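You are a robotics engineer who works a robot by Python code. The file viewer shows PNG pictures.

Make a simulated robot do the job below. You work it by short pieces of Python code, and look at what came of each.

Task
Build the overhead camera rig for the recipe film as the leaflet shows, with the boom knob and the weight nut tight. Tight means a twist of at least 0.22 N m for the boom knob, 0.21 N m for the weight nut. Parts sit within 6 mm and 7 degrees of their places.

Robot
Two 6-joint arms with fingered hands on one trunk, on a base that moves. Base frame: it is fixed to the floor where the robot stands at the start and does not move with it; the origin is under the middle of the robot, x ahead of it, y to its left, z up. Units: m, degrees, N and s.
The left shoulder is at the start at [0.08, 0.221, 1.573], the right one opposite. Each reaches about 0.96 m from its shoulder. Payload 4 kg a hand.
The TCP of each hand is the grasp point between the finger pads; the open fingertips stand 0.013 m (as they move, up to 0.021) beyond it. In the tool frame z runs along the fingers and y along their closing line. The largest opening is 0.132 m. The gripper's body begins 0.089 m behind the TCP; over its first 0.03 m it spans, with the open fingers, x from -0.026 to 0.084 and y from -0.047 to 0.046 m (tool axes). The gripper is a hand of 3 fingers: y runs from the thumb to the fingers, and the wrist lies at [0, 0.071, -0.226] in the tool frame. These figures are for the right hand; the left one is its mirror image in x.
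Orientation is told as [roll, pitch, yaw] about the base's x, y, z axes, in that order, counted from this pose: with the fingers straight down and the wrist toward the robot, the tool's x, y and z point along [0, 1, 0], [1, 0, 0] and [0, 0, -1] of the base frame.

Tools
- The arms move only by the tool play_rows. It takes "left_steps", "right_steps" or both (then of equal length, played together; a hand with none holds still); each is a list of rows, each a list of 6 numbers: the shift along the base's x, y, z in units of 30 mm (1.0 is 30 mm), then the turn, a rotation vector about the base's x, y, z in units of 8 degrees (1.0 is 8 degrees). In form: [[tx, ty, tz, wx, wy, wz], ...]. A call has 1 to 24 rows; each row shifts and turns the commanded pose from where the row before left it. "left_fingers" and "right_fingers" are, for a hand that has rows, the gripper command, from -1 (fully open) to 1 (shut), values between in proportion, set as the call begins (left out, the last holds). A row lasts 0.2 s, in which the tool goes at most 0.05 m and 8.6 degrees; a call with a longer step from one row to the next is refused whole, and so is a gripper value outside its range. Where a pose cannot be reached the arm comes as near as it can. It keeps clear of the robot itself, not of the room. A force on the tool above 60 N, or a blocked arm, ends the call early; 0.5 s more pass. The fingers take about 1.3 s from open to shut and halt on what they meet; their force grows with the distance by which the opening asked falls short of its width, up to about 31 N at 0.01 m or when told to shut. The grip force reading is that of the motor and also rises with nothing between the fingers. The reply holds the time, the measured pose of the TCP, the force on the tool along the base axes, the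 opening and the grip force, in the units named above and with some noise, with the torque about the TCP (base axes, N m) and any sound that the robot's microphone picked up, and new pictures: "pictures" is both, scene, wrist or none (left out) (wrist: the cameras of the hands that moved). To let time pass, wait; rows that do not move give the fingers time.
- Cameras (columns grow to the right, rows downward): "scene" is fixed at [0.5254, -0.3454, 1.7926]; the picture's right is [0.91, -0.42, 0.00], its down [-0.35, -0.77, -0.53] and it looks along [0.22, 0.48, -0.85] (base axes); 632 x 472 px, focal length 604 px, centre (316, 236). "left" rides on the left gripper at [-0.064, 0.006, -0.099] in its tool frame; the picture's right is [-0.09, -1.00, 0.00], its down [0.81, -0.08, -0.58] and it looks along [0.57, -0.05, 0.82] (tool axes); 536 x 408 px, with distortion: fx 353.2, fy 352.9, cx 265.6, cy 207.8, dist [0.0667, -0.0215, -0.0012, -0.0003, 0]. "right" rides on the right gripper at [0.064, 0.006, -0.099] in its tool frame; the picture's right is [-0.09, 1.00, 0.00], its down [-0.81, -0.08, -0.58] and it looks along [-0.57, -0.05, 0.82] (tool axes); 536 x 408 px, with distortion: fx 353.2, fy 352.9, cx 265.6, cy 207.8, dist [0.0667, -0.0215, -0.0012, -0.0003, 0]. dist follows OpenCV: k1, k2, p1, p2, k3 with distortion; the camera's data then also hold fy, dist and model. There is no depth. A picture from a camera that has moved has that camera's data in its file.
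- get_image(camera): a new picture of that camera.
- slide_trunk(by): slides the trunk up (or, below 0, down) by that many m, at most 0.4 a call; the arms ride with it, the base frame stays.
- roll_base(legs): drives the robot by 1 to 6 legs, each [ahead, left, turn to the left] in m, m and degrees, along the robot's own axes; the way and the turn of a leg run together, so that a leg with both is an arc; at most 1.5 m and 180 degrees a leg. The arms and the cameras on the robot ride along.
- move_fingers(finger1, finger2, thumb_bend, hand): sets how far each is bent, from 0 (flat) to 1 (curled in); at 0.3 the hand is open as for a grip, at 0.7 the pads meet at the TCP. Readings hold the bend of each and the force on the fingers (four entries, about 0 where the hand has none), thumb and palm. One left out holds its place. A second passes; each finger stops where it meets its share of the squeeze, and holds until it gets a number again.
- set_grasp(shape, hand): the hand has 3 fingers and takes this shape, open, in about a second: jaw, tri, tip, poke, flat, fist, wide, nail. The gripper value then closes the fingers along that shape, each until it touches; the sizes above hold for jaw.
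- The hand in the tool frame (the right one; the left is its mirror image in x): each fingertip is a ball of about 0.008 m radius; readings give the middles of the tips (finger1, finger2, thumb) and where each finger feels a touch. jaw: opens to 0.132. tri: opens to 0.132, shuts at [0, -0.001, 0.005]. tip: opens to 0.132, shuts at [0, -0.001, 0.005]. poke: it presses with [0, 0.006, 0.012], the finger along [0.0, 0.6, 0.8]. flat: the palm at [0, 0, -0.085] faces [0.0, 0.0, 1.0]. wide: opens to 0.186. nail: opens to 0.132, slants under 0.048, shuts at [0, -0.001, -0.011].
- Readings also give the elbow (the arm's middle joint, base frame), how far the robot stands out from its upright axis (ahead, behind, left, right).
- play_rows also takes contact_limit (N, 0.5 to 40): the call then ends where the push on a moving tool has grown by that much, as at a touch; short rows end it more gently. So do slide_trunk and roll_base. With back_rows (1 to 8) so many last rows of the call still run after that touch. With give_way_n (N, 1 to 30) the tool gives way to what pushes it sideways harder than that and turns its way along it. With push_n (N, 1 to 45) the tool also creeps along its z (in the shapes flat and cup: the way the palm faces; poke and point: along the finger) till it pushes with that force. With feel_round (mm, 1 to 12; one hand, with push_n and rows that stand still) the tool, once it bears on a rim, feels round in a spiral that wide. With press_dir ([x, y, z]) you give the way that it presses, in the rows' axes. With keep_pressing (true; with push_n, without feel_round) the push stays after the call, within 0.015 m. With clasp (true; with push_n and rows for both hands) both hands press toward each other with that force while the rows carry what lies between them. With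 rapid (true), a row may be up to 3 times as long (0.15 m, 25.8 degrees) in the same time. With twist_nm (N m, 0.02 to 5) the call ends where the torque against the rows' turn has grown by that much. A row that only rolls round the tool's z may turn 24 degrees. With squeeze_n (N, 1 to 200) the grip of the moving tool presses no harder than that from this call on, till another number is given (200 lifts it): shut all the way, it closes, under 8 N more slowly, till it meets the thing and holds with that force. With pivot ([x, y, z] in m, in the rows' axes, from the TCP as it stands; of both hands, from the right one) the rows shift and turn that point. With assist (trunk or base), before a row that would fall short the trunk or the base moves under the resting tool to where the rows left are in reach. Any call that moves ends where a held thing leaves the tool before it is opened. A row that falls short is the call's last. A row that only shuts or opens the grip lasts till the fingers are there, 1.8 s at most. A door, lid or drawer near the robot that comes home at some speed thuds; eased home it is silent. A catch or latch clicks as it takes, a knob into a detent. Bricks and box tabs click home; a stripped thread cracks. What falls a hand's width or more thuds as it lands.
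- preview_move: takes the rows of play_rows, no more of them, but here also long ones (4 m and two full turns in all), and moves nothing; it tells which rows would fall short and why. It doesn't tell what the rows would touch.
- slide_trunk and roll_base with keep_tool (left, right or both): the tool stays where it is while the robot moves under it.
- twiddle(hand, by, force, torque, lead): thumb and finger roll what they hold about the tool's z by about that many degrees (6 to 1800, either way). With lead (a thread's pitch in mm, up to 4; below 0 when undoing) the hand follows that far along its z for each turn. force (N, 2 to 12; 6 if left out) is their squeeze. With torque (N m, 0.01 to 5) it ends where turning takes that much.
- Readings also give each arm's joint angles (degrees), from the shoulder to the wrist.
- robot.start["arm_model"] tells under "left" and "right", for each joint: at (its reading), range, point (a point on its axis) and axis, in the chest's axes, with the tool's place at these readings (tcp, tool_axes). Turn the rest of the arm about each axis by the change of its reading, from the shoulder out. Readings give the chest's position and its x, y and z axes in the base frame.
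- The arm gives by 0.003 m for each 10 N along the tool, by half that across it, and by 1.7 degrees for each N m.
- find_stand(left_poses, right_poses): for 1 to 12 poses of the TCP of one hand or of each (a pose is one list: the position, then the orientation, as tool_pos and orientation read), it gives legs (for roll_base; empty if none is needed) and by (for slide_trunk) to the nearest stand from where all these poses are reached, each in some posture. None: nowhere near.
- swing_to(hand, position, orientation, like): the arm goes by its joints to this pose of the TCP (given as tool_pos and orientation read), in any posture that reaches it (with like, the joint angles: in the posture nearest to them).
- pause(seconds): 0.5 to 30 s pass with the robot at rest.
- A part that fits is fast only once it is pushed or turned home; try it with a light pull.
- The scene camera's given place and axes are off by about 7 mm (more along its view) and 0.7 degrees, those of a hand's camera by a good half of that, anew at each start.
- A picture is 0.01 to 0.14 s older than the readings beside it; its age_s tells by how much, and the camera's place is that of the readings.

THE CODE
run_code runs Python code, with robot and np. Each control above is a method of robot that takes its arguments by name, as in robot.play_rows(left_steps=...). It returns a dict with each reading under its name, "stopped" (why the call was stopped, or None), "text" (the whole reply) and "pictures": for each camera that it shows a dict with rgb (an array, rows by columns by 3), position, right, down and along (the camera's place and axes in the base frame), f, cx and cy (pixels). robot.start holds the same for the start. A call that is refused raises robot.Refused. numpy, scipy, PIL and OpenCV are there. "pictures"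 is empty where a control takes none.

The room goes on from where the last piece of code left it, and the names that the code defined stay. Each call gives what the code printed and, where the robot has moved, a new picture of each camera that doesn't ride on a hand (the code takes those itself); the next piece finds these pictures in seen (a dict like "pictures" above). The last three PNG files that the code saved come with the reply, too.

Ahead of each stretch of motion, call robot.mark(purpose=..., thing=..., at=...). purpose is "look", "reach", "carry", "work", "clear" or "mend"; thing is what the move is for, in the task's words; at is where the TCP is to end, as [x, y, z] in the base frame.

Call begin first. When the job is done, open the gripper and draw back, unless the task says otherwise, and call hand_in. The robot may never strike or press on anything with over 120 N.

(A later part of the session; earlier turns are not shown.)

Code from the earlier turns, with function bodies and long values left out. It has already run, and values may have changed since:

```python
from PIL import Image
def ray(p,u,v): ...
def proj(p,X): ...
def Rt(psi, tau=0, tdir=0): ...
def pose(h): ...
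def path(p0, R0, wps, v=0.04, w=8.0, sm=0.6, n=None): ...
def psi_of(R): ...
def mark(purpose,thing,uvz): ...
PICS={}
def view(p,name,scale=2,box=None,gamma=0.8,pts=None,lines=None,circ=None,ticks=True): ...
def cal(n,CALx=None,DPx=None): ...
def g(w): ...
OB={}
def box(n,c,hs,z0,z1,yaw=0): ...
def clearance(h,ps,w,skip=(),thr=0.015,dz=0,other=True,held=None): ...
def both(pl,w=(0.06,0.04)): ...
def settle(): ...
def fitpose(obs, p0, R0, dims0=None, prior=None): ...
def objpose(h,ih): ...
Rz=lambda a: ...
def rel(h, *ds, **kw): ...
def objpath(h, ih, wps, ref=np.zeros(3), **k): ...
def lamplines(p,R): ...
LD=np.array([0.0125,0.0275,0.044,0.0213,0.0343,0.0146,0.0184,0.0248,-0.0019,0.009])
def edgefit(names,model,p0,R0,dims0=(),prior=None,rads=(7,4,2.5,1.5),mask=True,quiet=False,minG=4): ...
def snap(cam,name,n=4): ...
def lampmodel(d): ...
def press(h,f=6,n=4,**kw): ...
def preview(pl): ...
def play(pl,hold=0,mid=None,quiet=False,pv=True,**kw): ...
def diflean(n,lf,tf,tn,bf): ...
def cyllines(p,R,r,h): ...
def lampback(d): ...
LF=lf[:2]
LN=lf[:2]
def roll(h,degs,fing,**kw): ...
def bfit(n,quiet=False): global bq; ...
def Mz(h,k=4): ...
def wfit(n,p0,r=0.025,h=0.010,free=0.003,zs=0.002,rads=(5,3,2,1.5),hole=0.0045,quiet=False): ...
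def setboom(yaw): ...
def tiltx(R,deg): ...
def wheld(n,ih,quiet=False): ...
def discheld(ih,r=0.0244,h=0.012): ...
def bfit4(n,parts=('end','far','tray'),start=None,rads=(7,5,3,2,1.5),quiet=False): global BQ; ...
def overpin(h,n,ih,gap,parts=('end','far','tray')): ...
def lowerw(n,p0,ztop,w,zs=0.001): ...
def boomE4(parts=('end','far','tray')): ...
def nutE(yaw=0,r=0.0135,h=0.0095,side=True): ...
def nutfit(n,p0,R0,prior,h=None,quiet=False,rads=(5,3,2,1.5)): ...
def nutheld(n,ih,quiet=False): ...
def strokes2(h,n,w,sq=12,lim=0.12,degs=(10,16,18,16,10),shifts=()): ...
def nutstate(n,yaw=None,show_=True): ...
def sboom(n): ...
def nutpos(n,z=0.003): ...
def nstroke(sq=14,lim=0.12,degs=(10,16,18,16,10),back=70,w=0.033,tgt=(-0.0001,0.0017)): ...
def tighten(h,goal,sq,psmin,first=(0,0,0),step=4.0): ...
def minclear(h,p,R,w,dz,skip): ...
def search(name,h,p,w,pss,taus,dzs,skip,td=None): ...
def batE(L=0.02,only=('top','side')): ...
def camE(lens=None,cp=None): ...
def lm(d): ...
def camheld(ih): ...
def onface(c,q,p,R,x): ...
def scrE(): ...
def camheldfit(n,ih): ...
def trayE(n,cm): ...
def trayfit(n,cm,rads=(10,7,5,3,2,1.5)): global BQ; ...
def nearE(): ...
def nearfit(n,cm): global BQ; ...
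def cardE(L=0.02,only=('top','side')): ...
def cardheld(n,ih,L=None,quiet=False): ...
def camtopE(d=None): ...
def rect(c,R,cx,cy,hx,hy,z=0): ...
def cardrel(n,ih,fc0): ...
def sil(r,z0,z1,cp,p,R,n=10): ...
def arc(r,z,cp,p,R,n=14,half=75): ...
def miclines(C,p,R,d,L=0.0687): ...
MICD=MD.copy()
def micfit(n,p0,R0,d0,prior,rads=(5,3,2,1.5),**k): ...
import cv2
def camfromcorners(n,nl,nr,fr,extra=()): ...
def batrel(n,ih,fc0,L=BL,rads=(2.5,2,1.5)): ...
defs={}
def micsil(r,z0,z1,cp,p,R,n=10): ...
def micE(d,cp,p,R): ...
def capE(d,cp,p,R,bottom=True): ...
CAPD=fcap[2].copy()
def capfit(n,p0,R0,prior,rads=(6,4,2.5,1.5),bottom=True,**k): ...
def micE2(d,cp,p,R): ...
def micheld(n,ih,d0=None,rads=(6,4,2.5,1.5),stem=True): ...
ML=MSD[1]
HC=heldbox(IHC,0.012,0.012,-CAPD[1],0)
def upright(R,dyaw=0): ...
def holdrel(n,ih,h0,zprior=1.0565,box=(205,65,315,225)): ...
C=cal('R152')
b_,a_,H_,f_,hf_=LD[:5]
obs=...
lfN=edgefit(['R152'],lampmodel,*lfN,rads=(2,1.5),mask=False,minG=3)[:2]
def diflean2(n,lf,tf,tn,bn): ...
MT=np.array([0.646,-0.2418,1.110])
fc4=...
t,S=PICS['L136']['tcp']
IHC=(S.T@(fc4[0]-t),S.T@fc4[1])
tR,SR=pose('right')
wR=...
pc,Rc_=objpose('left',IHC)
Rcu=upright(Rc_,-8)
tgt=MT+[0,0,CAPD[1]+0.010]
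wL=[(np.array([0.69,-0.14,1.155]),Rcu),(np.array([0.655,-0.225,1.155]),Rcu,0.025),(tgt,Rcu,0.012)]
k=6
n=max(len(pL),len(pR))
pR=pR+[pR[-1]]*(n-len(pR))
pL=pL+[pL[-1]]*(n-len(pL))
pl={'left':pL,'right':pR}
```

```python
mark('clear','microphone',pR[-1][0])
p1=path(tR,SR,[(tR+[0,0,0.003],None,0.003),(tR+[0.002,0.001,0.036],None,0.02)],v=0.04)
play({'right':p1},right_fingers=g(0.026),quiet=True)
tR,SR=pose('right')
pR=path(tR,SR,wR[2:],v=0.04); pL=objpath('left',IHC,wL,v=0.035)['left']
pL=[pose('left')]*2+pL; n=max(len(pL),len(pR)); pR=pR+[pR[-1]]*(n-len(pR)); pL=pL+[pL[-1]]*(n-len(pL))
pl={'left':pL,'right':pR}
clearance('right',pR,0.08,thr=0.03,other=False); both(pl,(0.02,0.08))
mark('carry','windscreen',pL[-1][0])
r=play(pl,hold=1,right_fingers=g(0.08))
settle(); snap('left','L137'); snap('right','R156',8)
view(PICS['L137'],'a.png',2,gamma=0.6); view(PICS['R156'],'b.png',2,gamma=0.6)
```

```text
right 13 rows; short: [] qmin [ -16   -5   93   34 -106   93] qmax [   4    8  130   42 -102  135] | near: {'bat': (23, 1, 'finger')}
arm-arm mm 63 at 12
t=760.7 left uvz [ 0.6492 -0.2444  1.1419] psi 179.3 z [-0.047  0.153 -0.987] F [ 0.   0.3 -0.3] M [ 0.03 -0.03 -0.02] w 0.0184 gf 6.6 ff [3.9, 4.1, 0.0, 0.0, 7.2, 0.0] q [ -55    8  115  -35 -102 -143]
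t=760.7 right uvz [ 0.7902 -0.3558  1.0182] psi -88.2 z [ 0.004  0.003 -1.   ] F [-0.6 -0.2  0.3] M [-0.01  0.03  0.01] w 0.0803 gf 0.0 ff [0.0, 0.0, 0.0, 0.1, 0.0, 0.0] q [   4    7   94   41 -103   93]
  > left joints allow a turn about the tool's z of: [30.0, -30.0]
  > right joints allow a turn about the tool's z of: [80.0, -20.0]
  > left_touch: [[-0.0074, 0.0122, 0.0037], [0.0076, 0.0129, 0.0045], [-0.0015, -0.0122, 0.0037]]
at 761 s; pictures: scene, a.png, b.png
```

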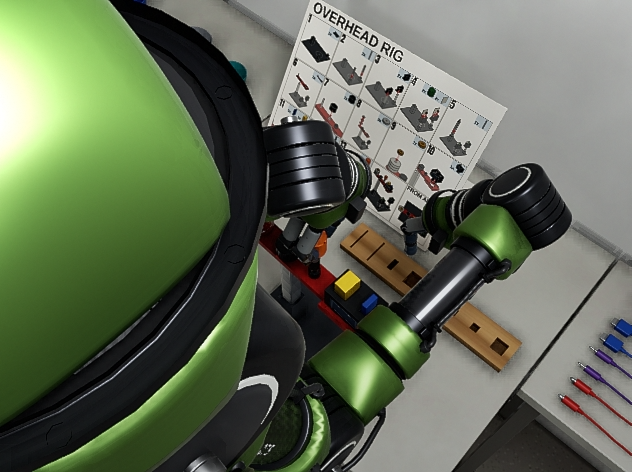

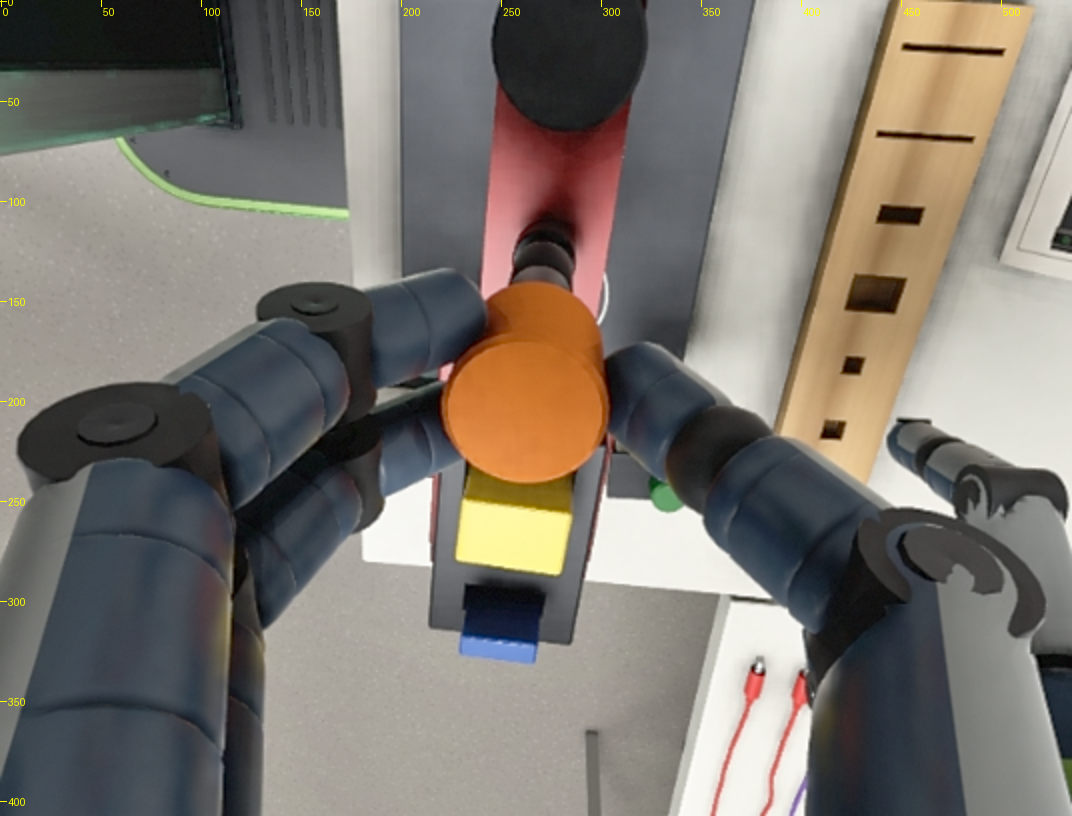

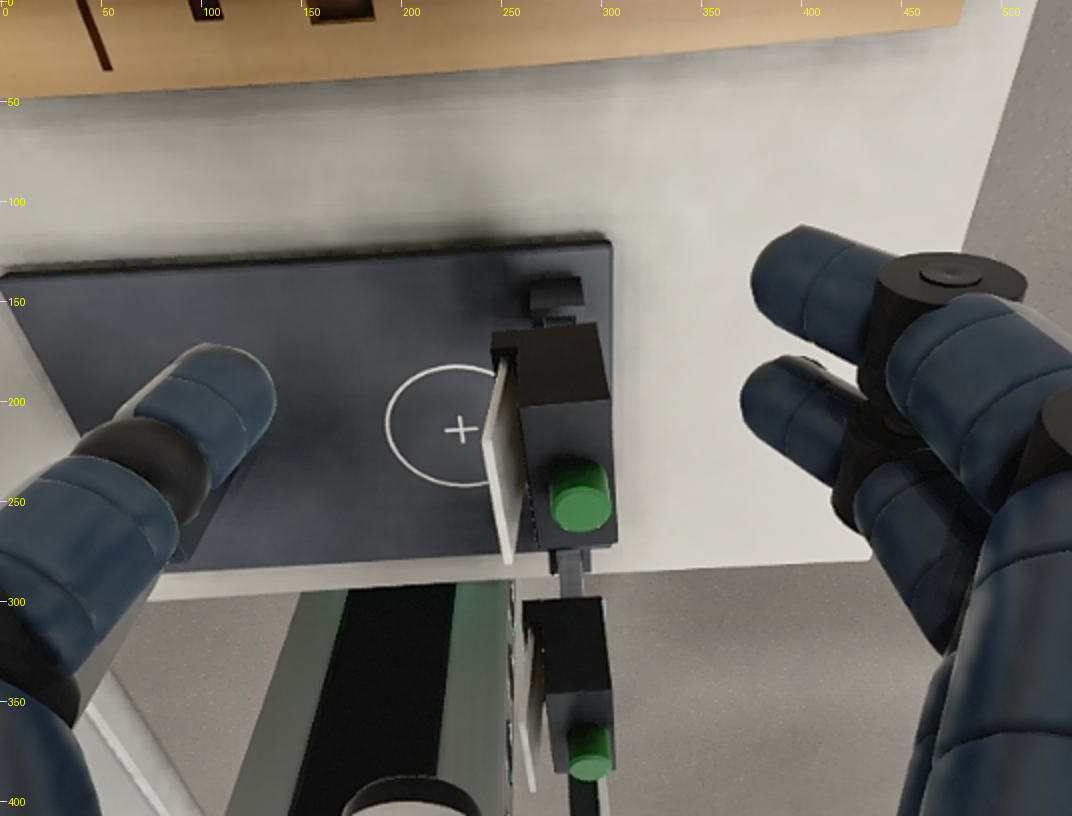

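```python
def caprel(n,ih,m0,box=(225,95,320,250)):
    t,S=PICS[n]['tcp']; C=cal(n); cp=C['position']; p0=t+S@ih[0]
    fc=capfit(n,p0,S@ih[1],lambda x,R:[x[3]/0.02,x[4]/0.02,(x[2]-p0[2])/0.0005],rads=(3,2,1.5))
    hull=cv2.convexHull(np.concatenate([proj(C,l) for l in cyllines(fc[0],fc[1],*CAPD)]).astype(np.float32))
    I=np.eye(3); rt,rg,rb,h1,h2=MICD
    E0=micsil(rg,-0.005,-h1+0.002,cp,m0,I,6)+arc(rg,-h1,cp,m0,I)+micsil(rb,-h1-0.001,-h2+0.002,cp,m0,I,8)+arc(rb,-h2,cp,m0,I)+arc(0.0091,-ML,cp,m0,I,half=70)+arc(0.0091,-ML+0.0135,cp,m0,I,half=70)
    E=[]
    for e in E0:
        q=proj(C,e[0]+m0); k=np.array([cv2.pointPolygonTest(hull,(float(a),float(b)),True)<-2.5 for a,b in q])
        if k.any(): E.append(tuple(x[k] for x in e))
    fm=edgefit([n],lambda d:E,m0,I,prior=lambda x,R:[R[0,2]/0.01,R[1,2]/0.01,x[5]/0.001,(x[2]-m0[2])/0.001],rads=(4,2.5,1.5),mask=False,minG=3)
    view(PICS[n],'a.png',8,box=box,gamma=0.45,lines=miclines(C,fm[0],fm[1],MICD,ML)[:3]+[proj(C,l) for l in cyllines(fm[0]+fm[1]@[0,0,-ML+0.0135],I,0.0091,0.0135)]+[proj(C,l) for l in cyllines(fc[0],fc[1],*CAPD)])
    view(PICS[n],'b.png',8,box=box,gamma=0.45)
    print('cap bottom - mic top mm',((fc[0]+fc[1]@[0,0,-CAPD[1]]-fm[0])*1000).round(1),'cap tilt',np.degrees(fc[1][:2,2]).round(1)); return fc,fm
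fc5,fm7=caprel('L137',IHC,MT)
```

```text
['L137'] pos [ 0.647  -0.2423  1.1476] moved [0.2 0.1 0.3] yaw -65.8 tilt [ 0.5 -0.4] dims [] n [32] rms 0.19 sd [0.1 0.2 0.3] [0.4 0.4 0.1]
['L137'] pos [ 0.647  -0.2413  1.1099] moved [ 1.   0.5 -0.1] yaw -0.0 tilt [-0.1 -0.4] dims [] n [59] rms 0.33 sd [0.2 0.3 0.9] [0.3 0.3 0.1]
cap bottom - mic top mm [-0.2 -0.8 10.5] cap tilt [ 0.5 -0.4]
at 761 s; pictures: a.png, b.png
```

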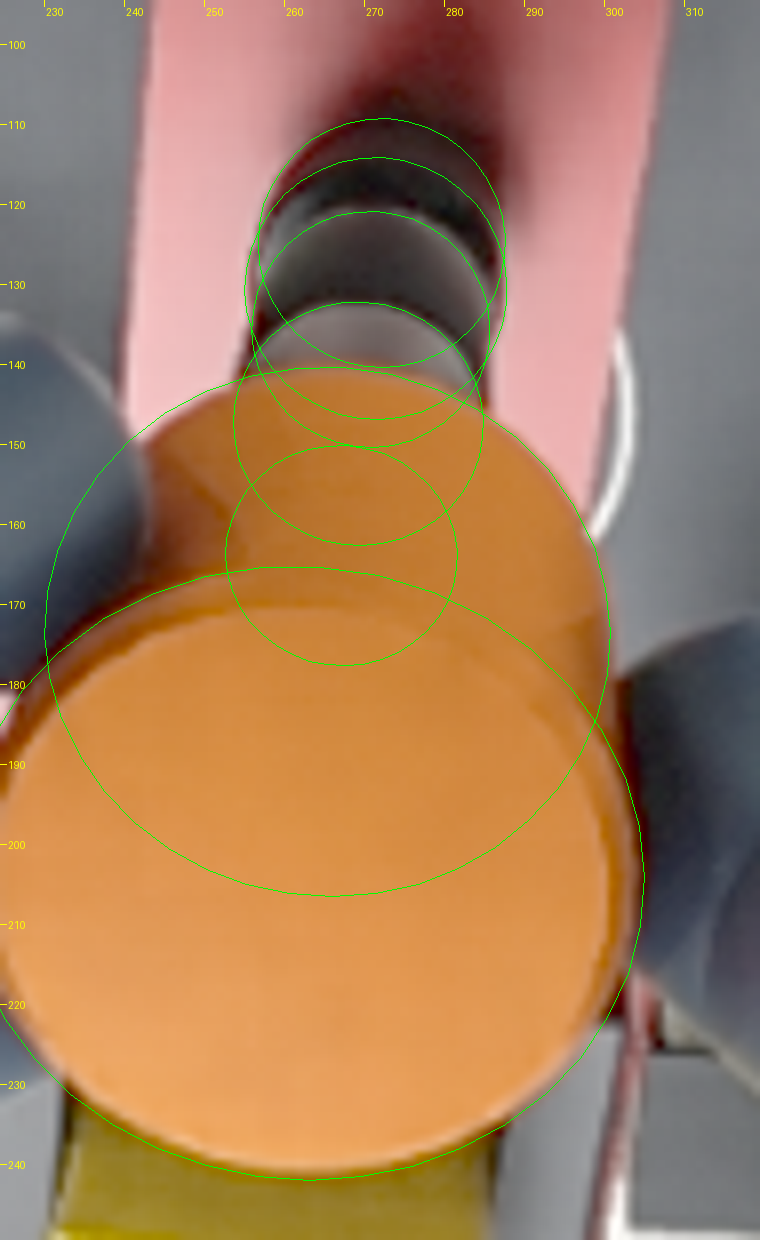

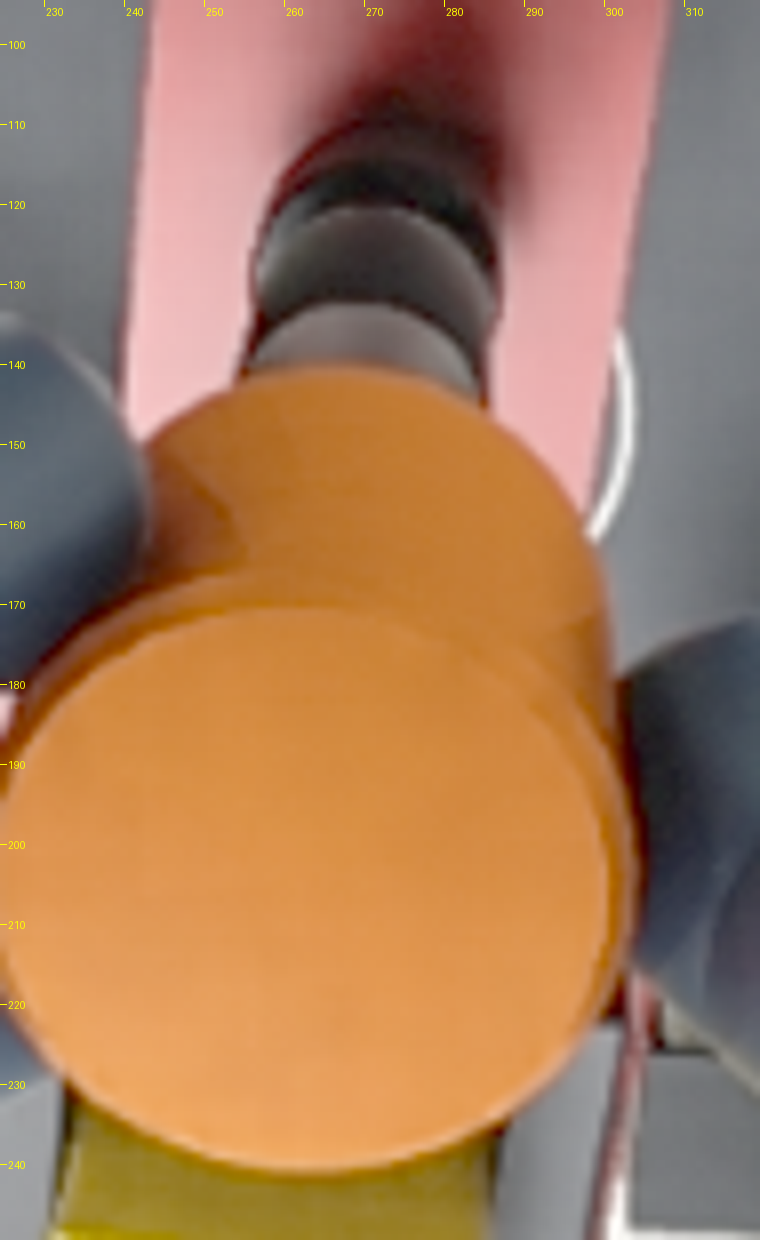

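```python
mark('carry','windscreen',(0.649,-0.244,1.11))
r=rel('left',(0.0001,0.0004,-0.003),(0,0.0001,-0.003),(0,0,-0.002),*[(0,0,-0.002)]*14,contact_limit=3)
settle(); snap('left','L138')
fc6,fm8=caprel('L138',IHC,fm7[0])
```

```text
STOPPED: stopped in row 15 (left hand): the force on the tool changed by as much as was asked; the commanded pose now lies on the row's line, as far along as the tool got
t=764.7 left uvz [ 0.6501 -0.2421  1.1165] psi 179.3 z [-0.049  0.153 -0.987] F [-0.5  0.6  0.5] M [ 0.02 -0.03  0.02] w 0.0188 gf 8.9 ff [4.1, 5.5, 0.1, 0.0, 8.6, 0.0] q [ -55    6  113  -34  -99 -141]
  > left joints allow a turn about the tool's z of: [30.0, -30.0]
  > stopped in row 15 (left hand): the force on the tool changed by as much as was asked; the commanded pose now lies on the row's line, as far along as the tool got
  > left_touch: [[-0.0076, 0.0129, 0.0041], [0.0078, 0.0133, 0.004], [0.0004, -0.0122, 0.0043]]
['L138'] pos [ 0.6477 -0.2404  1.1231] moved [ 0.2 -0.2  0.6] yaw -65.8 tilt [ 0.5 -0.9] dims [] n [33] rms 0.27 sd [0.1 0.2 0.4] [0.5 0.4 0.1]
['L138'] pos [ 0.6476 -0.2408  1.1099] moved [ 0.6  0.5 -0. ] yaw -0.0 tilt [-0.2 -0.1] dims [] n [27] rms 0.27 sd [0.5 0.6 1. ] [0.5 0.5 0.1]
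cap bottom - mic top mm [ -0.2   0.8 -14. ] cap tilt [ 0.5 -0.9]
at 765 s; pictures: scene, a.png, b.png
```

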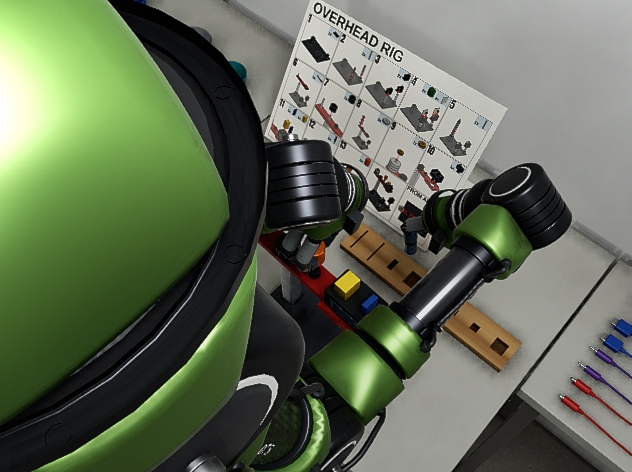

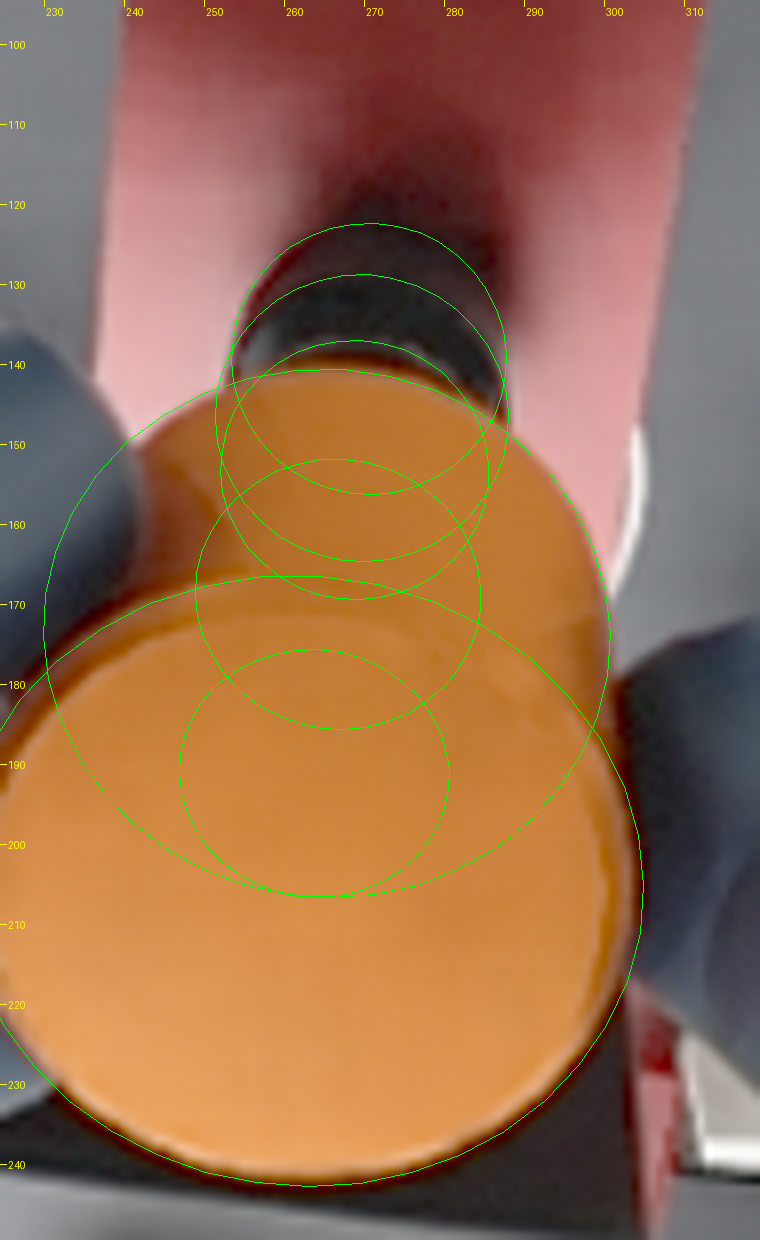

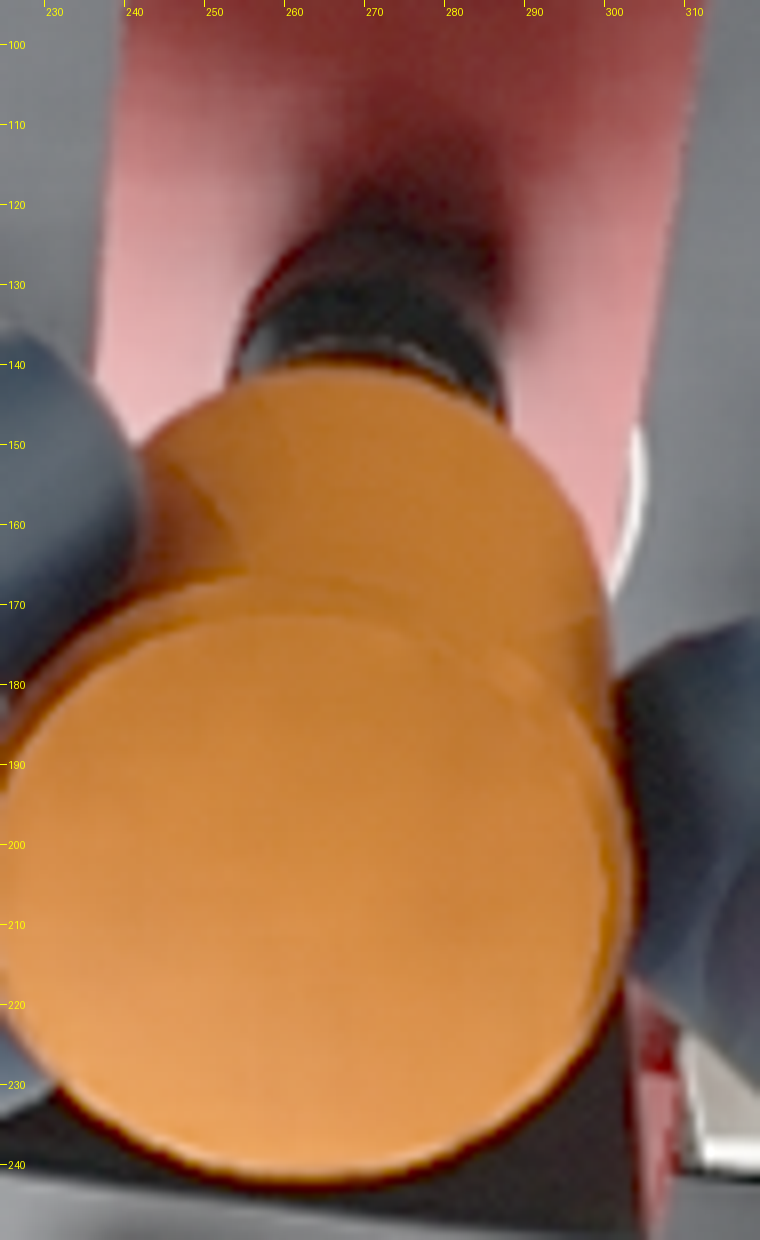

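```python
mark('work','windscreen',(0.650,-0.242,1.108))
z0=pose('left')[0][2]
r=press('left',10,n=10,squeeze_n=14)
print('sank',z0-pose('left')[0][2])
snap('left','L139')
fc7,fm9=caprel('L139',IHC,fm8[0])
```

```text
t=767.3 left uvz [ 0.649  -0.2428  1.1137] psi 179.2 z [-0.046  0.149 -0.988] F [-0.9  1.2  9.7] M [0.01 0.04 0.  ] w 0.0194 gf 14.0 ff [6.9, 8.7, 0.0, 0.0, 14.3, 0.0] q [ -55    6  113  -34  -98 -141]
  > left joints allow a turn about the tool's z of: [30.0, -30.0]
  > left_touch: [[-0.0079, 0.0131, 0.0037], [0.0088, 0.0122, 0.005], [-0.0011, -0.0119, 0.0033]]
[-0.33, 0.64, 8.73]
sank 0.002792695983057758
['L139'] pos [ 0.6469 -0.2419  1.1205] moved [ 0.2 -0.8  0.7] yaw -65.9 tilt [ 0.6 -1.2] dims [] n [36] rms 0.39 sd [0.1 0.3 0.4] [0.5 0.4 0.1]
['L139'] pos [ 0.6469 -0.2406  1.1097] moved [-0.7  0.2 -0.2] yaw 0.0 tilt [-0.2  0.3] dims [] n [35] rms 0.30 sd [0.5 0.5 1. ] [0.4 0.5 0.1]
cap bottom - mic top mm [ -0.3  -0.7 -16.4] cap tilt [ 0.6 -1.2]
at 767 s; pictures: scene, a.png, b.png
```

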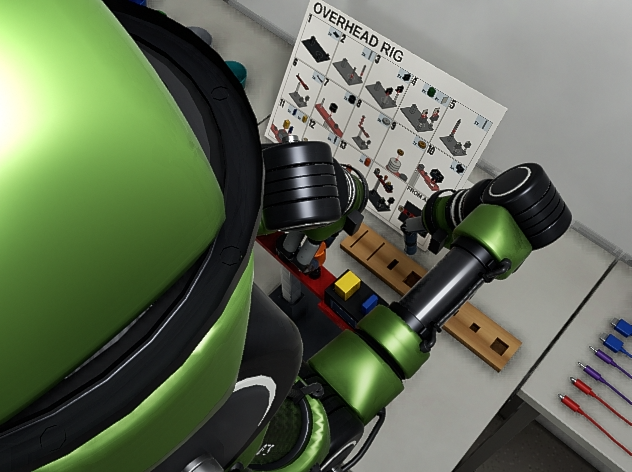

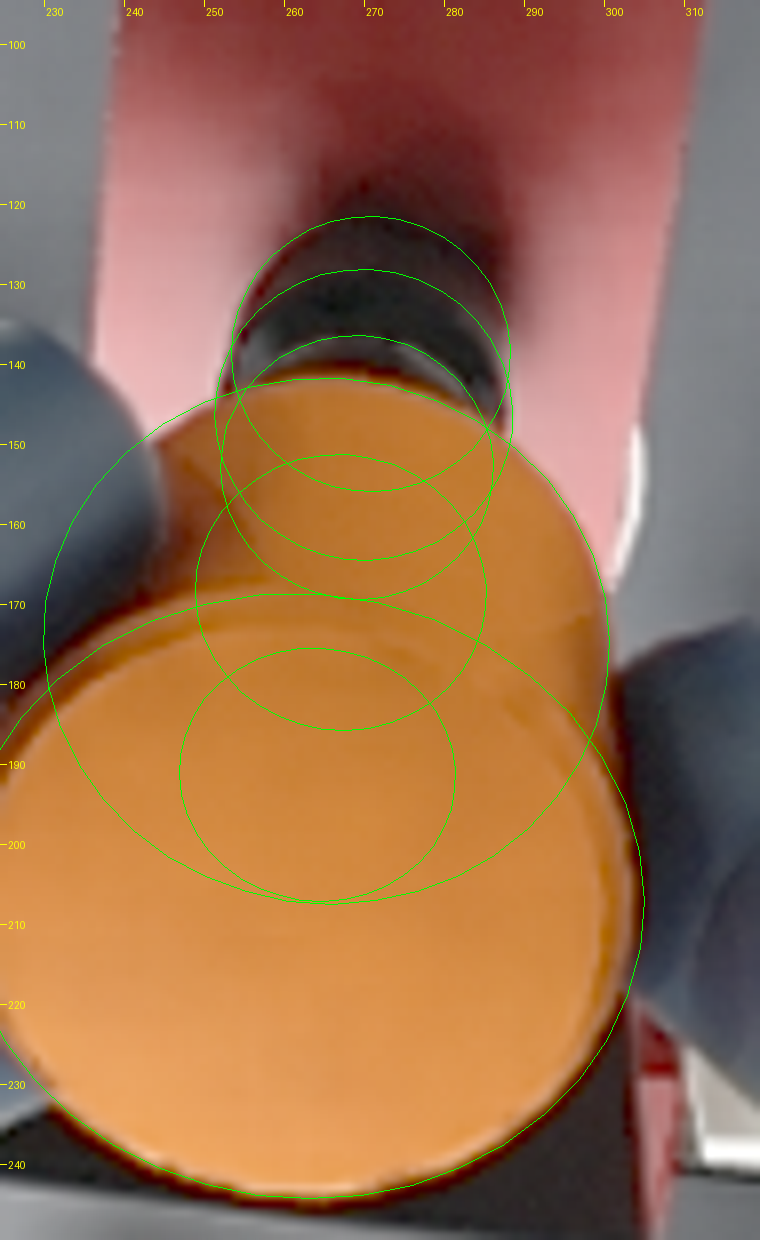

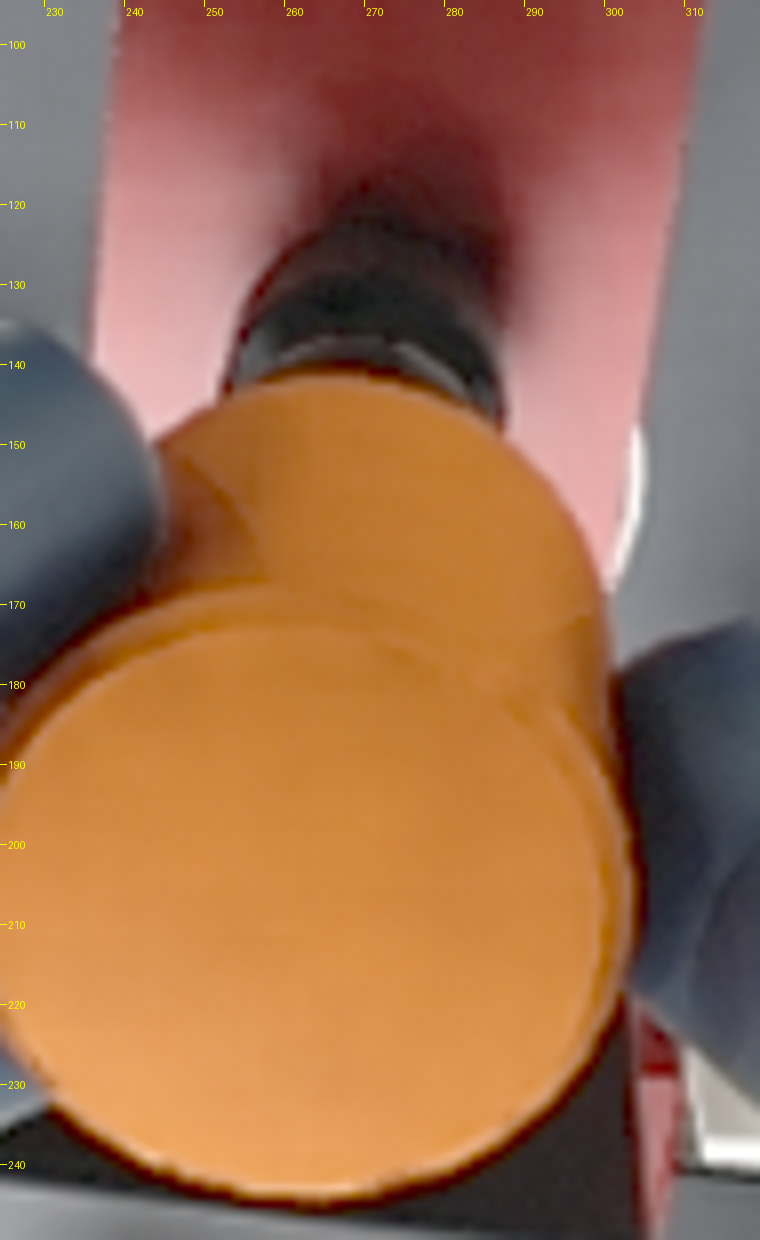

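```python
nrm=np.array([-(1.086-0.823),0,(1.055-0.907)]); nrm/=np.linalg.norm(nrm); P0=np.array([0.907,0,0.823])
def onleaf(n,x,y):
    o,d=ray(cal(n),x,y); return o+d*np.dot(P0-o,nrm)/np.dot(d,nrm)
X=onleaf('L136',458,247); print(X)
cands=[]
for n in PICS:
    try: C=cal(n)
    except Exception as e: continue
    v=X-C['position']; dep=np.dot(v,C['along'])
    if dep<0.03: continue
    q=proj(C,X)[0]; Hh,Ww=PICS[n]['rgb'].shape[:2]
    if 5<q[0]<Ww-5 and 5<q[1]<Hh-5 and np.dot(v,C['along'])/np.linalg.norm(v)>0.7:
        c=PICS[n]['rgb'][int(q[1]),int(q[0])]
        cands.append((C['f']/dep*np.sqrt(abs(np.dot(v,nrm))/dep),n,q.round(),c.round()))
cands.sort(key=lambda x:-x[0])
up=np.array([1.055-0.907,0,1.086-0.823]); up/=np.linalg.norm(up)
def rectify(n,X,w=0.09,h=0.10,s=4000):
    a,b=np.meshgrid(np.linspace(w/2,-w/2,int(w*s)),np.linspace(h*0.3,-h*0.7,int(h*s)))
    P=X+a.reshape(-1,1)*[0,1,0]+b.reshape(-1,1)*up; q=proj(cal(n),P).reshape(*a.shape,2).astype(np.float32)
    return cv2.remap(np.clip(PICS[n]['rgb'],0,255).astype(np.uint8),q[...,0],q[...,1],cv2.INTER_CUBIC)
print([(round(c[0]),c[1]) for c in cands[:24]])
ims=[rectify(c[1],X,s=2500) for c in cands[:24]]
Image.fromarray(np.vstack([np.hstack(ims[i*6:(i+1)*6]) for i in range(4)])).save('a.png')
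```

```text
[ 0.9457 -0.1439  0.8918]
[(1120, 'L22'), (1101, 'L24'), (1093, 'L23'), (1020, 'R17'), (996, 'R78'), (993, 'R104'), (990, 'T6'), (990, 'R113'), (980, 'L125'), (978, 'R56'), (976, 'R81'), (973, 'R108'), (972, 'R111'), (970, 'R110'), (964, 'R106'), (939, 'R82'), (937, 'L2'), (919, 'R83'), (910, 'R76'), (910, 'R75'), (900, 'L60'), (900, 'L136'), (897, 'R79'), (892, 'R80')]
at 767 s; pictures: a.png
```

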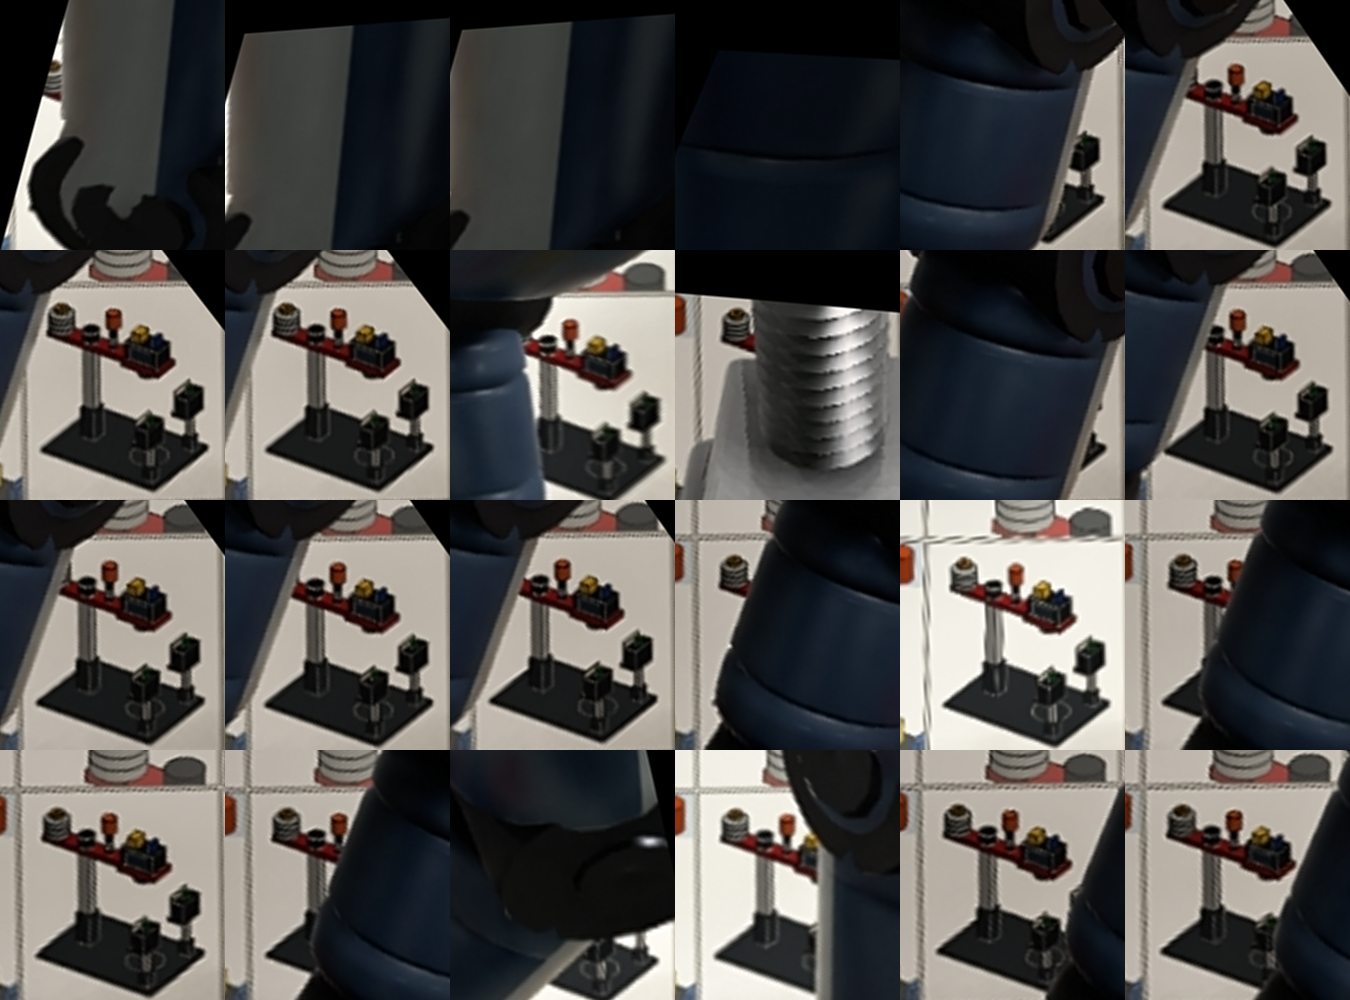

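```python
names=['R113','T6','R104','R108','R111','R110','R106','R76','R79','R80','L125','L2','L136']
Xc=X+0.0*up
def rect2(n,s=10000):
    a,b=np.meshgrid(np.linspace(0.04,-0.045,int(0.085*s)),np.linspace(0.015,-0.07,int(0.085*s)))
    P=X+a.reshape(-1,1)*[0,1,0]+b.reshape(-1,1)*up; q=proj(cal(n),P).reshape(*a.shape,2).astype(np.float32)
    return cv2.remap(PICS[n]['rgb'].astype(np.float32),q[...,0],q[...,1],cv2.INTER_LANCZOS4)
ref=rect2('R113'); gref=cv2.cvtColor(ref,cv2.COLOR_RGB2GRAY)
msk=np.zeros(gref.shape,np.uint8); msk[40:800,230:800]=255
acc=[ref]
for n in names[1:10]:
    im=rect2(n); gi=cv2.cvtColor(im,cv2.COLOR_RGB2GRAY)
    tpl=gref[60:380,260:680]; res=cv2.matchTemplate(gi,tpl,cv2.TM_CCOEFF_NORMED); _,mv,_,ml=cv2.minMaxLoc(res)
    Wm=np.array([[1,0,ml[0]],[0,1,ml[1]]],np.float32)
    try:
        cc,Wm=cv2.findTransformECC(tpl,gi,Wm,cv2.MOTION_AFFINE,(3,100,1e-6),None,5)
        Wm[:,2]-=Wm[:,:2]@np.array([260,60],np.float32)
        if cc>0.97: acc.append(cv2.warpAffine(im,Wm,gref.shape[::-1],flags=cv2.INTER_LINEAR+cv2.WARP_INVERSE_MAP))
        print(n,round(cc,3))
    except Exception as e: print(n,'fail')
LEAF=np.median(acc,0)
LP={'rgb':LEAF*1.2}
view(LP,'a.png',1.3,gamma=0.7); view(LP,'b.png',3,box=(100,40,660,400),gamma=0.7)
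```

```text
T6 1.0
R104 0.997
R108 0.953
R111 0.997
R110 0.995
R106 0.991
R76 0.996
R79 0.996
R80 0.976
at 767 s; pictures: a.png, b.png
```

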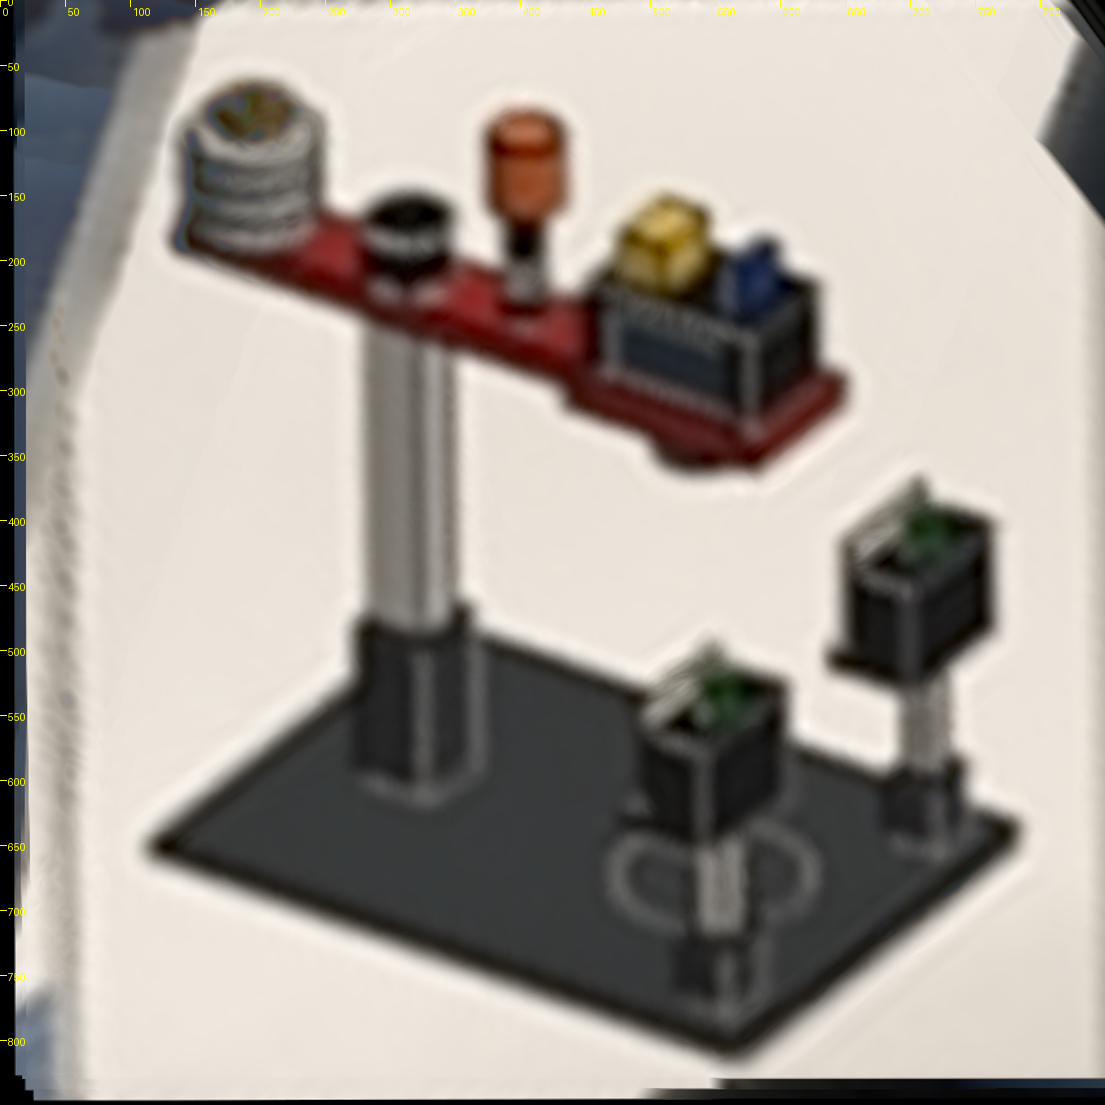

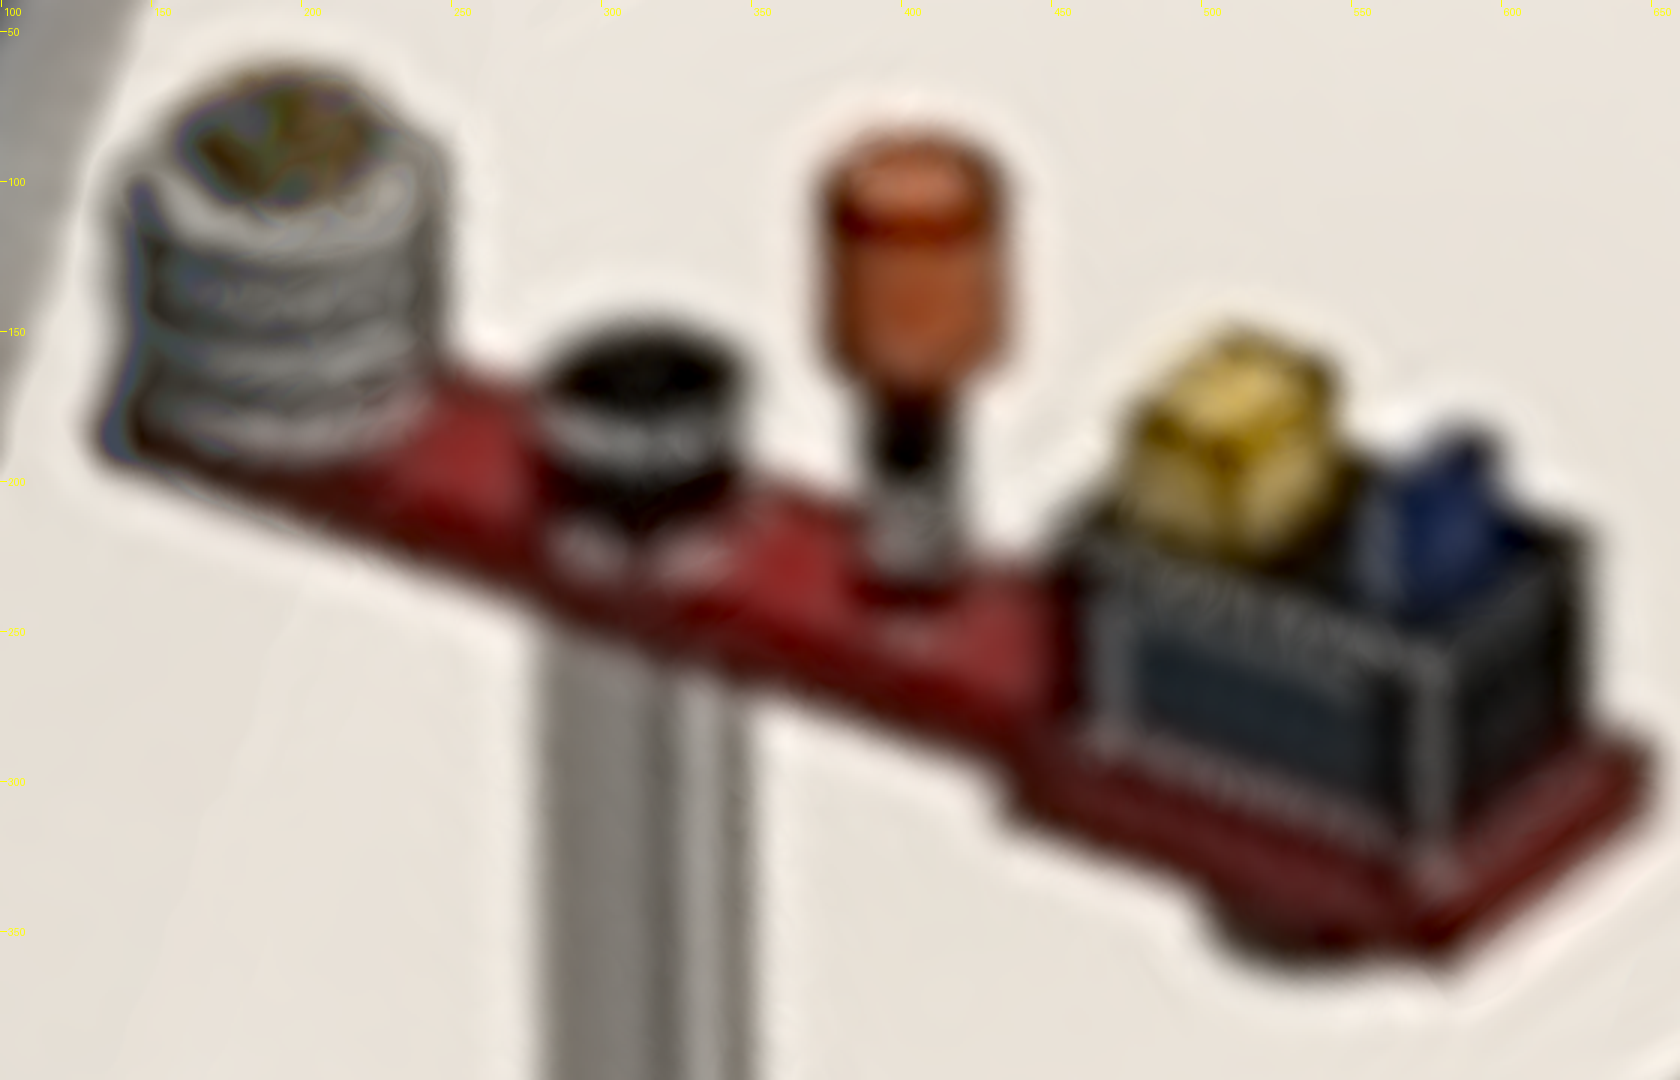

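```python
pts=[((0.562,-0.134,0.826),(115,650)),((0.562,-0.39,0.826),(563,806)),((0.74,-0.39,0.826),(782,640)),((0.6485,-0.189,1.066),(311,167)),((0.6485,-0.121,1.092),(190,85)),((0.6485,-0.302,1.1015),(507,173)),((0.6485,-0.3416,1.1015),(577,200)),((0.649,-0.319,0.832),(548,673)),((0.583,-0.371,0.970),(555,526)),((0.7147,-0.371,0.970),(715,403)),((0.626,-0.356,1.0825),(573,256))]
A=np.array([list(p)+[1] for p,_ in pts]); B=np.array([q for _,q in pts],float); Maff=np.linalg.lstsq(A,B,rcond=None)[0]; print(Maff.T.round(),(A@Maff-B).round(1).tolist())
for z in (1.110,1.114,1.118,1.122): print(z,(np.array([0.6485,-0.242,z,1])@Maff).round(1))
th=np.linspace(0,2*np.pi,30)
def ring(c,r,z): return np.c_[c[0]+r*np.cos(th),c[1]+r*np.sin(th),0*th+z,0*th+1]@Maff
c=(0.6485,-0.242)
view(LP,'b.png',3,box=(100,40,660,400),gamma=0.7,lines=[ring(c,0.0139,1.121),ring(c,0.0139,1.121-0.0272),ring(c,0.0091,1.043),ring((0.6485,-0.189),0.0155,1.066)])
```

```text
[[ 1228. -1754.   -33.  -783.]
 [ -924.  -616. -1810.  2583.]] [[0.5, 0.7], [1.5, 2.4], [1.1, 4.0], [-0.6, 3.2], [0.3, -3.8], [0.4, 2.6], [-0.1, -0.1], [-1.4, 0.4], [-2.7, -9.4], [-1.0, -8.0], [2.1, 8.0]]
1.11 [401.9 123.2]
1.114 [401.8 116. ]
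1.118 [401.6 108.7]
1.122 [401.5 101.5]
at 767 s; pictures: b.png
```

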